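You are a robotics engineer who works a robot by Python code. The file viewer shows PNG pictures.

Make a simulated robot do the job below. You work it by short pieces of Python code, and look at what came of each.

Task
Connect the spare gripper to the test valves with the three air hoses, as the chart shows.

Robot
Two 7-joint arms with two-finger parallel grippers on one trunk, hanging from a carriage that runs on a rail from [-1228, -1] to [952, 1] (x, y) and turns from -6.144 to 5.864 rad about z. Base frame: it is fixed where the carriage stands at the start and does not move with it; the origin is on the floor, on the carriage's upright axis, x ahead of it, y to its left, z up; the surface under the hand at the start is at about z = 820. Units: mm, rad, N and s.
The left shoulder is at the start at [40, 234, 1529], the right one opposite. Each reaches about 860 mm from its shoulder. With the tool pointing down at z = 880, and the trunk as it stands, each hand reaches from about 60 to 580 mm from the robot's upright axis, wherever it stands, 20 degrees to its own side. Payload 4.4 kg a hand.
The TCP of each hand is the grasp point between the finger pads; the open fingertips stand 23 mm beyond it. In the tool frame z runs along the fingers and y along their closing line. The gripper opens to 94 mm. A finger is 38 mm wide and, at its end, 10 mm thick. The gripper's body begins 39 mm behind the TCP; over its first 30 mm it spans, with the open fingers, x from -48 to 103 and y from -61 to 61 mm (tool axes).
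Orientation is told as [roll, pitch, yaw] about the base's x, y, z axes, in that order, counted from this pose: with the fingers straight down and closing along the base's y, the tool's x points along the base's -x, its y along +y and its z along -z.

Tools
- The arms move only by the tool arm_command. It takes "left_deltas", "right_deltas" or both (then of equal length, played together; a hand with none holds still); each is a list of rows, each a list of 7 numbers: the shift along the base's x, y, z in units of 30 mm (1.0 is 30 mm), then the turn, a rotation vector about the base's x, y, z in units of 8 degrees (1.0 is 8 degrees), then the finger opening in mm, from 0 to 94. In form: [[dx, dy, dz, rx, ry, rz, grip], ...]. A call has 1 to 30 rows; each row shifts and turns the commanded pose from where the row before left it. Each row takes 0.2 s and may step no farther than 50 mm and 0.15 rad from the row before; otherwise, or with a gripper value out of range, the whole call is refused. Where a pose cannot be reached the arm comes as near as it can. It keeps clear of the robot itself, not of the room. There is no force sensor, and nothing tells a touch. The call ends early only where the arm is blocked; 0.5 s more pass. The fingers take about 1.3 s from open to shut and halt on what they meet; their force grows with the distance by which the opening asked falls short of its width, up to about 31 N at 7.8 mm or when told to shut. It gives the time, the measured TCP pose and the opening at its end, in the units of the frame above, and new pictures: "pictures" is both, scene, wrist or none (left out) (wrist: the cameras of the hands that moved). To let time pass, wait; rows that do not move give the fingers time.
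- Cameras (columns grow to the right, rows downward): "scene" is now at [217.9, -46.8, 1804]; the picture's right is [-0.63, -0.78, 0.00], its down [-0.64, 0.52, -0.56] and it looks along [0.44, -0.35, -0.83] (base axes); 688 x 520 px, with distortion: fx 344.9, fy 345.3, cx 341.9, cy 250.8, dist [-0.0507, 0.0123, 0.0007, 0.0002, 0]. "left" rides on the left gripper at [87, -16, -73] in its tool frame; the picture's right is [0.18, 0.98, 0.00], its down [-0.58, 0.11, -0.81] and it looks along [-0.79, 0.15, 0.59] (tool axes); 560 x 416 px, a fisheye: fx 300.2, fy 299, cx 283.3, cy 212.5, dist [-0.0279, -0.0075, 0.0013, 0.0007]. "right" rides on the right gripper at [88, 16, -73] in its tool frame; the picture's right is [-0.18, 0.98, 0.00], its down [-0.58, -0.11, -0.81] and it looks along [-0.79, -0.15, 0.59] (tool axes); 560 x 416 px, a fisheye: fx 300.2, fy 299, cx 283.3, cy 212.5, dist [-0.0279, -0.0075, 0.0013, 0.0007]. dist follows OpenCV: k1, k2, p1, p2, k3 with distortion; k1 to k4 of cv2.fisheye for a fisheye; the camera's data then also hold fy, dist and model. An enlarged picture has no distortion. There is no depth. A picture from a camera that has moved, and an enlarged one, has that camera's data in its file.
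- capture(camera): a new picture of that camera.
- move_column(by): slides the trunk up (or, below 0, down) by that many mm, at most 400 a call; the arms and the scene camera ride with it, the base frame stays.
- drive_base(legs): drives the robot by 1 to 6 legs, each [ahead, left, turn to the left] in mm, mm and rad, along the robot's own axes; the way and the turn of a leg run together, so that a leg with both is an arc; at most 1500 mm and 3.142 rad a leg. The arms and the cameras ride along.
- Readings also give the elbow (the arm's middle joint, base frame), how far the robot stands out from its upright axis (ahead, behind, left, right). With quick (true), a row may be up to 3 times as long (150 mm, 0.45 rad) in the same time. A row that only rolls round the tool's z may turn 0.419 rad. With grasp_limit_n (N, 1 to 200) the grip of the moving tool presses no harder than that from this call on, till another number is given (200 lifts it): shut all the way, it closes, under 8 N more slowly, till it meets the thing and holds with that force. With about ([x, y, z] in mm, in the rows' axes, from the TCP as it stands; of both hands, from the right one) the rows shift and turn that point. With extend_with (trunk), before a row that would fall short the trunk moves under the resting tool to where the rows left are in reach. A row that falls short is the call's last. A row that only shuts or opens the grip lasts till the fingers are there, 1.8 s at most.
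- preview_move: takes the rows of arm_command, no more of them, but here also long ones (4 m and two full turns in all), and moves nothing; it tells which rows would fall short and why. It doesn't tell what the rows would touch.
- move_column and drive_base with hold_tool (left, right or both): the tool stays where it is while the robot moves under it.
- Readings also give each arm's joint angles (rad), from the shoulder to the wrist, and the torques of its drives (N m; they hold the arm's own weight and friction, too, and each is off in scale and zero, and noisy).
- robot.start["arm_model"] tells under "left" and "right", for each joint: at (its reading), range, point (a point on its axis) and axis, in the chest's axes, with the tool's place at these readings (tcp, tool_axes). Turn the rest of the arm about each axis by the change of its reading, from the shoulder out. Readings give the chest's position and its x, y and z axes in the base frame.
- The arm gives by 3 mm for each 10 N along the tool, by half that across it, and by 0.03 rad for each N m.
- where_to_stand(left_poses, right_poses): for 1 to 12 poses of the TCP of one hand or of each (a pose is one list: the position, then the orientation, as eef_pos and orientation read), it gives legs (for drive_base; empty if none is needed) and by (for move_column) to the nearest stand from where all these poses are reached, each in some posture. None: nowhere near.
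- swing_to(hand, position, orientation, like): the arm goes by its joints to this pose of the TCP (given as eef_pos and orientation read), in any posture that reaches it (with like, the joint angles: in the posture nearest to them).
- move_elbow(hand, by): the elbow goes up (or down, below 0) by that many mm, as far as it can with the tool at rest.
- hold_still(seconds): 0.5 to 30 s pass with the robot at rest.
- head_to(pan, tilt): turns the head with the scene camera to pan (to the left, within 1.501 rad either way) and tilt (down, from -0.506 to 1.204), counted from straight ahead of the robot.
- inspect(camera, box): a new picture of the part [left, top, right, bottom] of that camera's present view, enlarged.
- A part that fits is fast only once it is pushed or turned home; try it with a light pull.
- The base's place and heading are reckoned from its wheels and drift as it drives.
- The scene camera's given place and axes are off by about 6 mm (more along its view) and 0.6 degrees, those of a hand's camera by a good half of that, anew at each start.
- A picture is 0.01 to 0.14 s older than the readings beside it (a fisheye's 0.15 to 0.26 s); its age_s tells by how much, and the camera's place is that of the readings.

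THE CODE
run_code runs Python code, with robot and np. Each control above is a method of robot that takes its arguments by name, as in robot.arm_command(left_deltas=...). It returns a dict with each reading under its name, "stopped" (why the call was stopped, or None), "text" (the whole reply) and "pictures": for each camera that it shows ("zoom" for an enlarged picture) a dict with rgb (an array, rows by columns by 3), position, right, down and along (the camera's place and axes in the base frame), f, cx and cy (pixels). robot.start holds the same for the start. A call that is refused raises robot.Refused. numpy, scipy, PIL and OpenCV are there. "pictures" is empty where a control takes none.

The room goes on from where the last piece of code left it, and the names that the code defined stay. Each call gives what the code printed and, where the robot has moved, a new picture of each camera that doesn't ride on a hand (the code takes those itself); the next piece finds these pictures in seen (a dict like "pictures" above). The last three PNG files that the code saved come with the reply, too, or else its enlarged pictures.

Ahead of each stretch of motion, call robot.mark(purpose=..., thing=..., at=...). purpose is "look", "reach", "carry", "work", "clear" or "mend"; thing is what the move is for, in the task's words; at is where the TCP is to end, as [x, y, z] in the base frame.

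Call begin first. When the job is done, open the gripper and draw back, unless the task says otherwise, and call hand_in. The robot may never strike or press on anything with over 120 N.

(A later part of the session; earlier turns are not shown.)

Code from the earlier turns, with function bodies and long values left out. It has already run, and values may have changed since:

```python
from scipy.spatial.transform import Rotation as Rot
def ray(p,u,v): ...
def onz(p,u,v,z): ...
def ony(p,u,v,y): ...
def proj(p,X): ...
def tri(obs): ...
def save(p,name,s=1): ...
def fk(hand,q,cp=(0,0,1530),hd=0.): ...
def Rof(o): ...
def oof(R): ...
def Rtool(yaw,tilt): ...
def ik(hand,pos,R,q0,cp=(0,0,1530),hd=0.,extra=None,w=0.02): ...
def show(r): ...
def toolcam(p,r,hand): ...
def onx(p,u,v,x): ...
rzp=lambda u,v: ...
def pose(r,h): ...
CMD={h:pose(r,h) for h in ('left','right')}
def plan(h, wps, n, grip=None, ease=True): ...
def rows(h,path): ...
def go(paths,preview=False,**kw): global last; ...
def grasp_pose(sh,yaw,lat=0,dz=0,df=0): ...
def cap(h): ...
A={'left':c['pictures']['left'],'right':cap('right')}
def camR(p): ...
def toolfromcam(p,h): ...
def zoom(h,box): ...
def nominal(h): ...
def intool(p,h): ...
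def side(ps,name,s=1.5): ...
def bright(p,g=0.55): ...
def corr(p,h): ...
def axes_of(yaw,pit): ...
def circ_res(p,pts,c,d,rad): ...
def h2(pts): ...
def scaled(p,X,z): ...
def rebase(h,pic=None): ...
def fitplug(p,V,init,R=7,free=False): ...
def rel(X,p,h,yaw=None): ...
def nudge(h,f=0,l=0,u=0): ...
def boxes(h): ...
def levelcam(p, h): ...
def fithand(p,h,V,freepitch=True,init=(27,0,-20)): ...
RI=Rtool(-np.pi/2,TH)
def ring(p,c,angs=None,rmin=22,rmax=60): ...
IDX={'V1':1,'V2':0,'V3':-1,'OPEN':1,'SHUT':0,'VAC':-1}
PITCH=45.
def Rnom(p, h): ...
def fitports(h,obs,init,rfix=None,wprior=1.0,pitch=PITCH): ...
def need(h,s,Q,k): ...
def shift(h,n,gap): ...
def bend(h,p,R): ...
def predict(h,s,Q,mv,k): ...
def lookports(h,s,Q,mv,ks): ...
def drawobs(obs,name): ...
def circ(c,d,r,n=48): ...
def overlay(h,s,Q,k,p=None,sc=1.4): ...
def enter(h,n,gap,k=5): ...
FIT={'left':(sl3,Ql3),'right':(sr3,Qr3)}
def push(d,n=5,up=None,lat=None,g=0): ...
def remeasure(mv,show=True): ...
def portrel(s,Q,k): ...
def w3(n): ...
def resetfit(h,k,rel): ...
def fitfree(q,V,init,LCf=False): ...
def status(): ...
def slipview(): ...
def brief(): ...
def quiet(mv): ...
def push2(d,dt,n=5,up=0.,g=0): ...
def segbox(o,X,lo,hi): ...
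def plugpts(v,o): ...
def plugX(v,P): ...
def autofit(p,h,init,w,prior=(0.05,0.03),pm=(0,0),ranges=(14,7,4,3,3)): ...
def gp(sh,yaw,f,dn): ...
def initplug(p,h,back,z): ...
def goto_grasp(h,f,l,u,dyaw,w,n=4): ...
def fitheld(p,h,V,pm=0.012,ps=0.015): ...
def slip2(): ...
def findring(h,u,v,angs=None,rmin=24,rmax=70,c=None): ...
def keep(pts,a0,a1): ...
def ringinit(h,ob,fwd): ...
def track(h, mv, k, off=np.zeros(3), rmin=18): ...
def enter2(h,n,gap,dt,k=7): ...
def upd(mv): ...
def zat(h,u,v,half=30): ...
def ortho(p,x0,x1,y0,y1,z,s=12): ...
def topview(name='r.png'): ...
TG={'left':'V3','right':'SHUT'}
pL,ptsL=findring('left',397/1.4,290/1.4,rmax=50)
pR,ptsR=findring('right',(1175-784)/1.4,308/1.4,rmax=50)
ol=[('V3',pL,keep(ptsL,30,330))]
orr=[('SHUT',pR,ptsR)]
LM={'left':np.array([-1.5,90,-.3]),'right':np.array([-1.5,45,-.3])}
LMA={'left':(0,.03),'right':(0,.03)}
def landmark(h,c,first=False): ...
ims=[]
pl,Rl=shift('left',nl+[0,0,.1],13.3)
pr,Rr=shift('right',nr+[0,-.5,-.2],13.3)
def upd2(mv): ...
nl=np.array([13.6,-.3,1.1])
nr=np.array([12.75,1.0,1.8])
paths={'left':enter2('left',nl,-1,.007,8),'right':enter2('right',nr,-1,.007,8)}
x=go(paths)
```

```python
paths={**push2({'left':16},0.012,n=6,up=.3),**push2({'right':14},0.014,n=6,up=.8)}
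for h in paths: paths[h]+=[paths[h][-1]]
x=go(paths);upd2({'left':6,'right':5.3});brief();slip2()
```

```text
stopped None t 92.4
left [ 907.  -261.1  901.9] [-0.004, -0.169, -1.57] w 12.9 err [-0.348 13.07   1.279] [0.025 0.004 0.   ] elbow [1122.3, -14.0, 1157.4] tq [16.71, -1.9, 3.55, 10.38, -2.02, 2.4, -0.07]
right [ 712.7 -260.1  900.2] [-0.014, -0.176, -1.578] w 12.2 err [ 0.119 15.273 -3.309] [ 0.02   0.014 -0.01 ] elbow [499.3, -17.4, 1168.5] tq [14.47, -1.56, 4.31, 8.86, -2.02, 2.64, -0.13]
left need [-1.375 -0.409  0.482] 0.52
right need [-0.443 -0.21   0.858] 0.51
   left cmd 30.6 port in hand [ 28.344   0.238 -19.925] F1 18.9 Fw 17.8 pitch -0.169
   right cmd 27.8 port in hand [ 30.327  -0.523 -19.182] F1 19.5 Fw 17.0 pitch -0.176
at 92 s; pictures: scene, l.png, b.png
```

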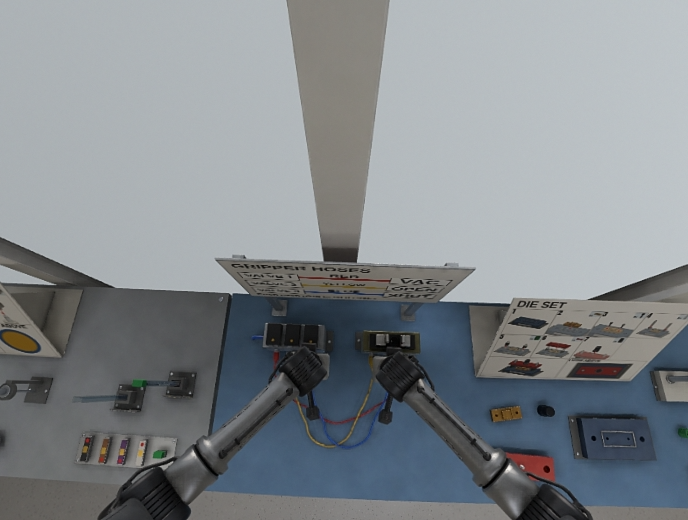

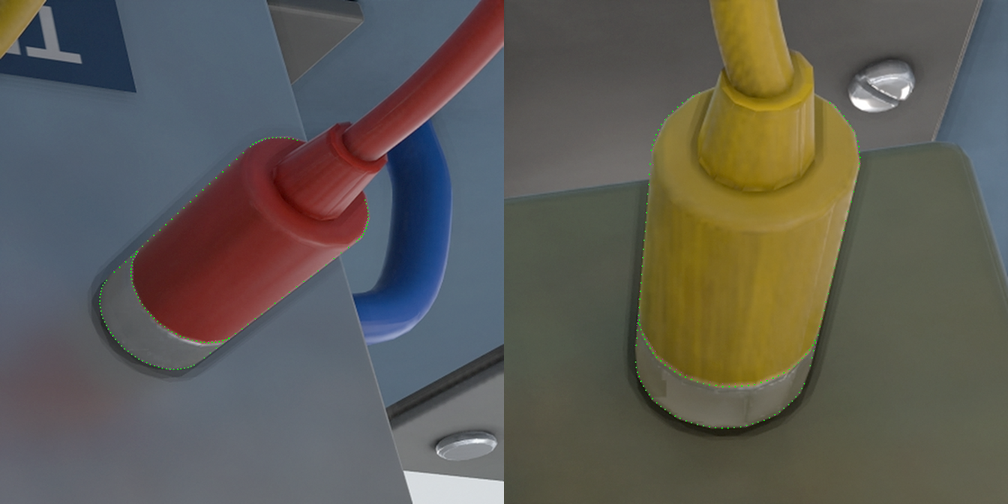

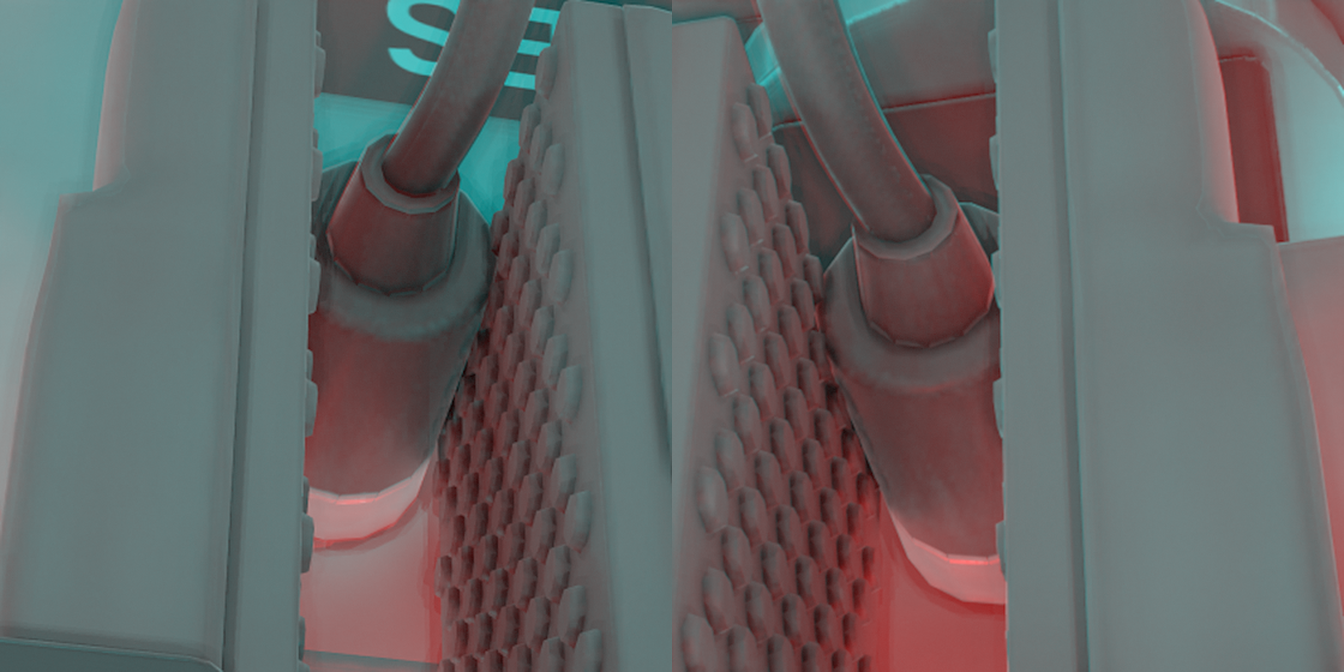

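```python
paths={**push2({'left':-18.3},-0.020,n=6,up=-.6),**push2({'right':-17.8},-0.022,n=6,up=-.9)}
for h in paths: paths[h]+=[paths[h][-1]]*2
x=go(paths);upd2({'left':0,'right':0});brief()
```

```text
stopped None t 94.1
left [ 907.1 -261.   901.8] [-0.003, -0.17, -1.573] w 12.9 err [-0.248 -5.13   1.779] [ 0.004  0.003 -0.003] elbow [1125.1, -7.5, 1159.2] tq [2.88, 0.17, -2.16, 8.42, 0.17, -0.57, 0.03]
right [ 712.6 -260.1  900.3] [-0.009, -0.172, -1.579] w 12.2 err [ 0.019 -2.527 -2.309] [ 0.002  0.009 -0.01 ] elbow [499.2, -13.4, 1167.0] tq [4.3, -1.08, 0.02, 8.2, -0.15, 0.39, -0.06]
left need [-1.126 -0.37   0.457] 0.5
right need [-0.288 -0.16   0.713] 0.52
   left cmd 12.3 port in hand [ 28.596   0.274 -19.945] F1 -2.4 Fw -3.3 pitch -0.17
   right cmd 9.9 port in hand [ 30.48   -0.47  -19.328] F1 3.9 Fw 0.4 pitch -0.172
at 94 s; pictures: scene, l.png
```

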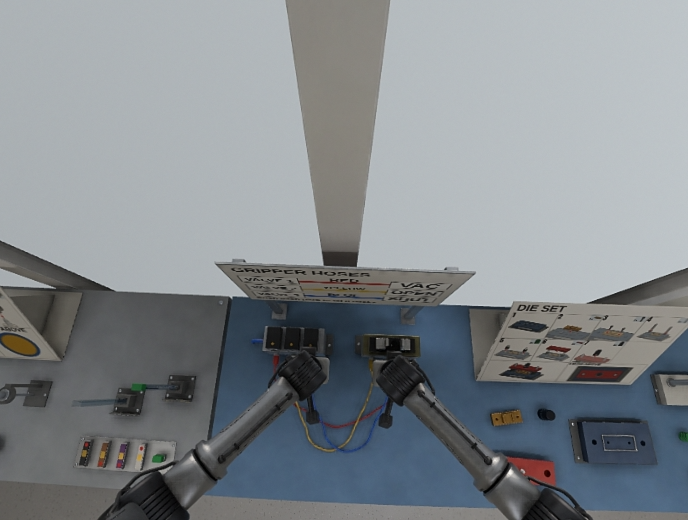

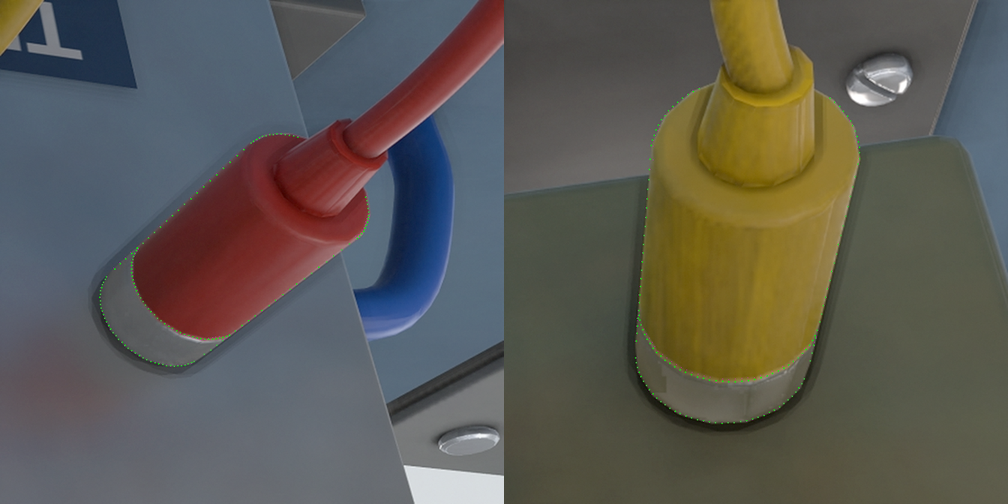

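```python
paths={**push2({'left':1.5},0,n=2),**push2({'right':-2.8},0,n=2)}
for h in paths: paths[h]+=[paths[h][-1]]*2
x=go(paths);upd2({'left':0,'right':0});brief()
ok=all(need(h,*FIT[h],TG[h])[0]<t for h,t in(('left',-.8),('right',.15)));print(ok)
if ok:
    p0=CMD['left'][0];q0=CMD['right'][0]
    pl=np.array([1040,-130,1030.]);pr=np.array([620,-130,1030.])
    robot.mark(purpose='clear',thing='blue hose plugs',at=list(map(float,pl)))
    paths={}
    for h,s_,e_ in(('left',p0,pl),('right',q0,pr)):
        paths[h]=[(s_,CMD[h][1],26)]+plan(h,[(.3,s_+[0,9,36],RI),(.55,s_+(e_-s_)*[.25,.4,.6],RI),(1,e_,RI)],13,[26]*6+[60]*3+[94]*4)
    x=go(paths)
    topview('r.png')
    sF=robot.inspect(camera='scene',box=[245,310,440,470])['pictures']['zoom'];save(sF,'a.png',1.6)
```

```text
stopped None t 95.0
left [ 907.1 -261.   901.9] [-0.004, -0.168, -1.575] w 12.9 err [-0.248 -3.63   1.879] [ 0.006  0.004 -0.005] elbow [1123.7, -10.2, 1159.0] tq [6.24, 0.59, -0.8, 8.64, -0.4, -0.01, 0.08]
right [ 712.6 -259.8  900.2] [-0.007, -0.177, -1.577] w 12.2 err [ 0.019 -5.027 -2.409] [-0.003  0.007 -0.007] elbow [498.6, -6.8, 1166.9] tq [-1.31, -1.35, -1.9, 7.24, 0.68, -0.38, -0.03]
left need [-1.06  -0.465  0.59 ] 0.5
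right need [-0.246 -0.154  0.713] 0.71
   left cmd 13.8 port in hand [ 28.662   0.178 -19.815] F1 2.8 Fw 1.2 pitch -0.168
   right cmd 7.1 port in hand [ 30.527  -0.464 -19.326] F1 -4.8 Fw -5.9 pitch -0.177
True
stopped None t 98.7
left [1040.4 -133.4 1032. ] [-0.007, -0.171, -1.566] w 93.9 err [ 0.4 -3.4  2. ] [0.004 0.007 0.004] elbow [1284.9, 104.5, 1258.1] tq [-1.0, 6.56, -1.24, 7.5, -0.11, -0.1, -0.04]
right [ 619.4 -128.2 1031.6] [-0.003, -0.182, -1.581] w 93.8 err [-0.6  1.8  1.6] [-0.007  0.003 -0.011] elbow [370.1, 96.9, 1263.6] tq [-3.57, 4.11, -0.21, 7.24, -0.16, 0.16, -0.1]
1004.5 [-280.83 -260.5 ]
959.5 [-281.33 -260.67]
914.5 [-281.5  -260.83]
762.5 [-281.08 -260.67]
717.5 [-281.17 -260.92]
672.5 [-281.08 -260.92]
at 99 s; pictures: scene, l.png, r.png, a.png
```

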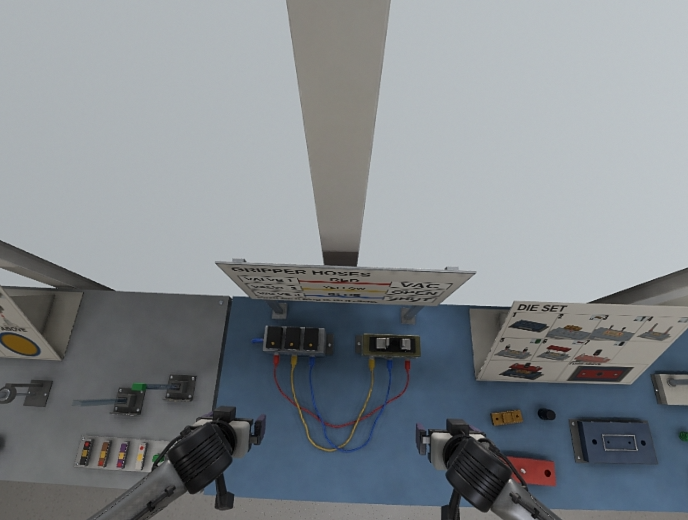

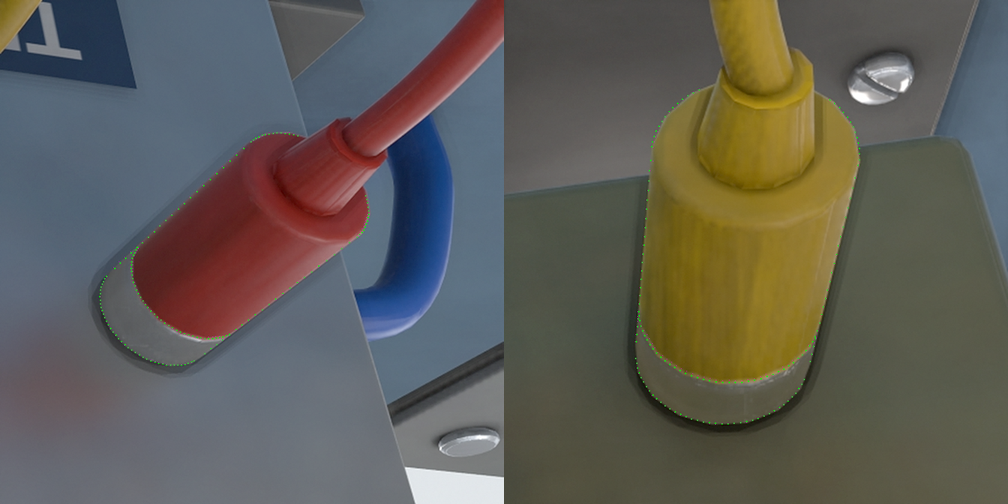

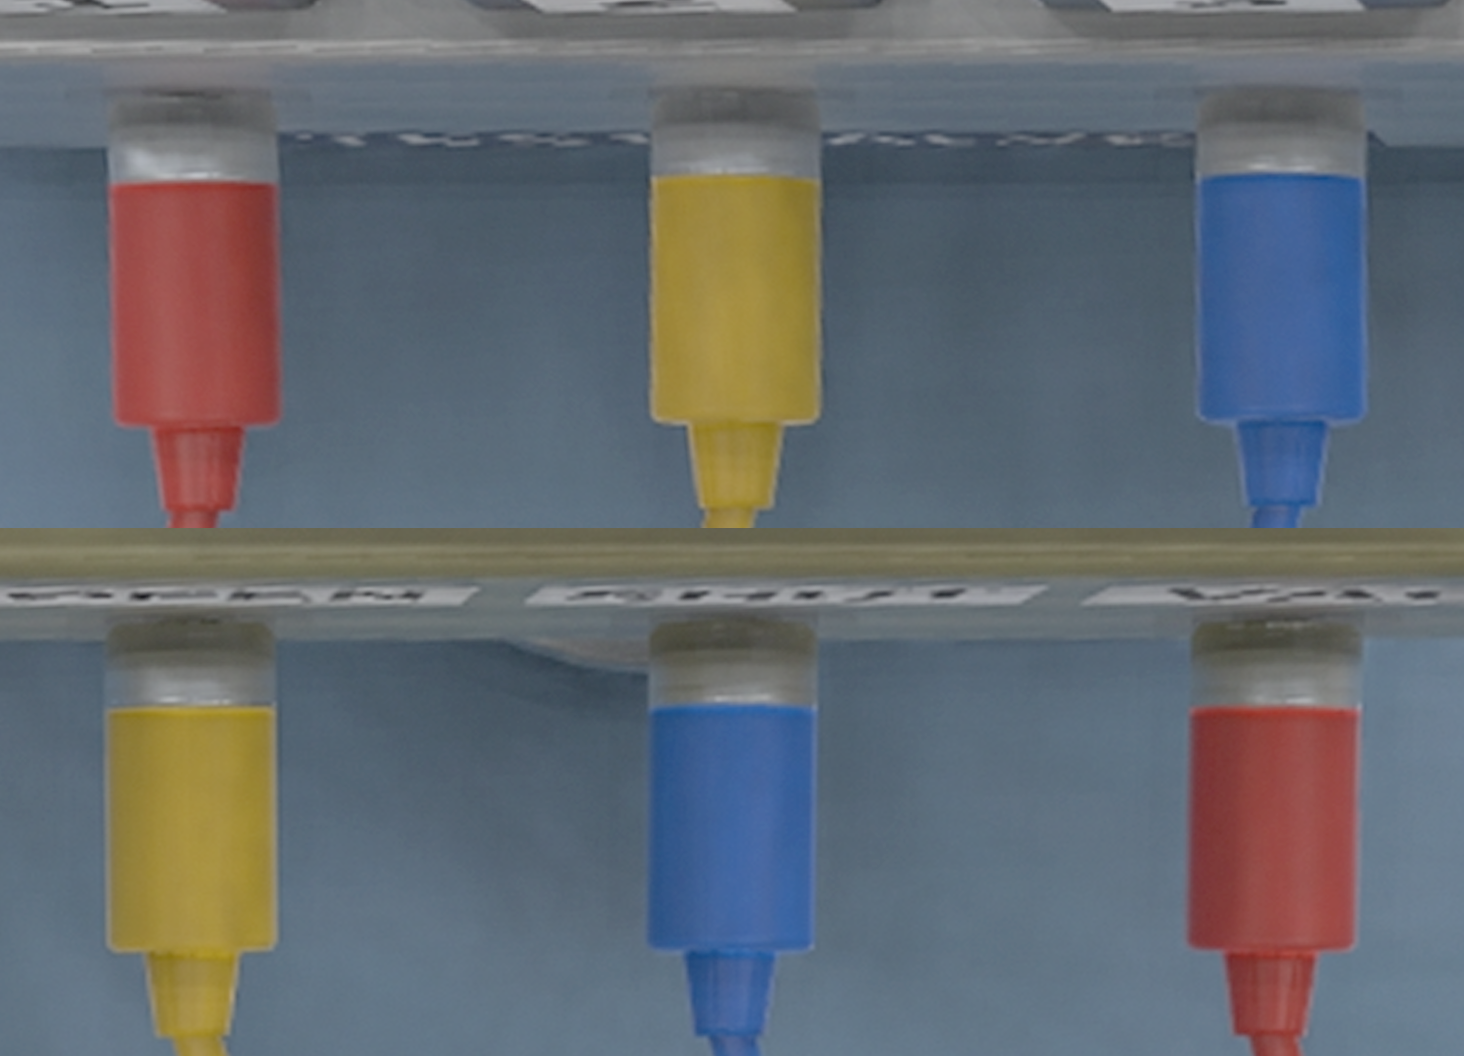

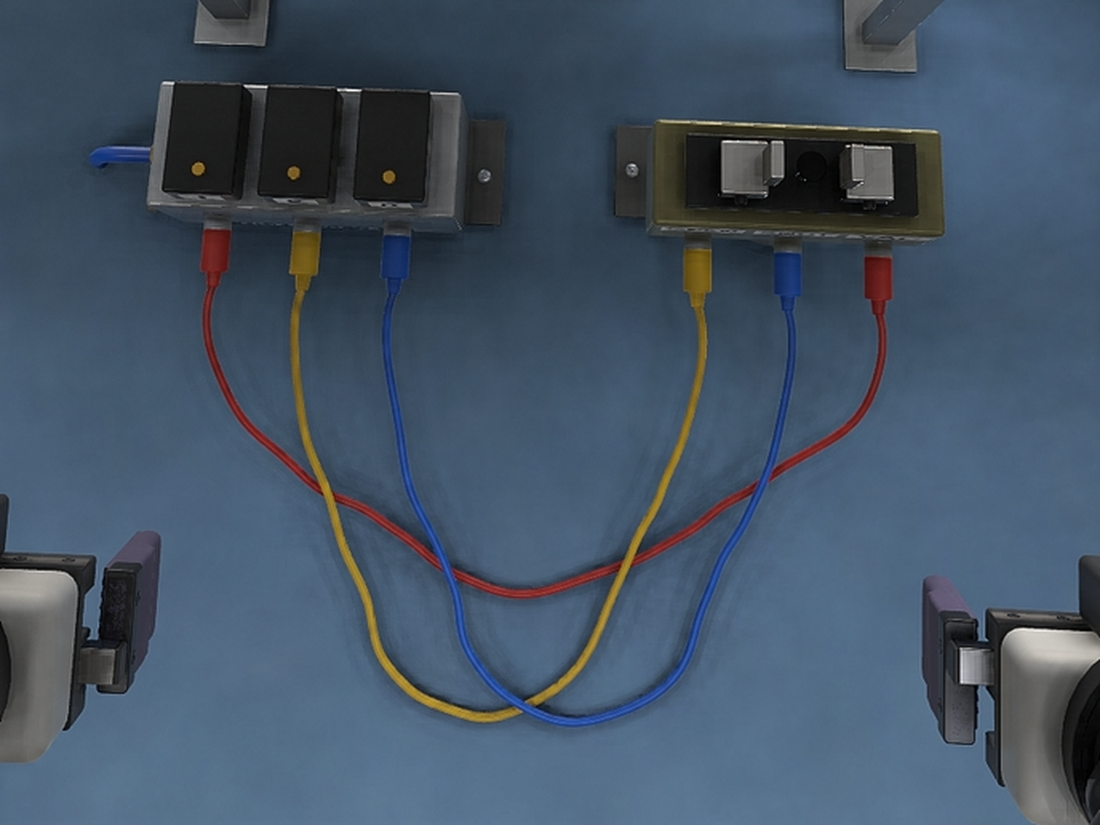

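Request:
hand_in()

```text
Handed in.
```

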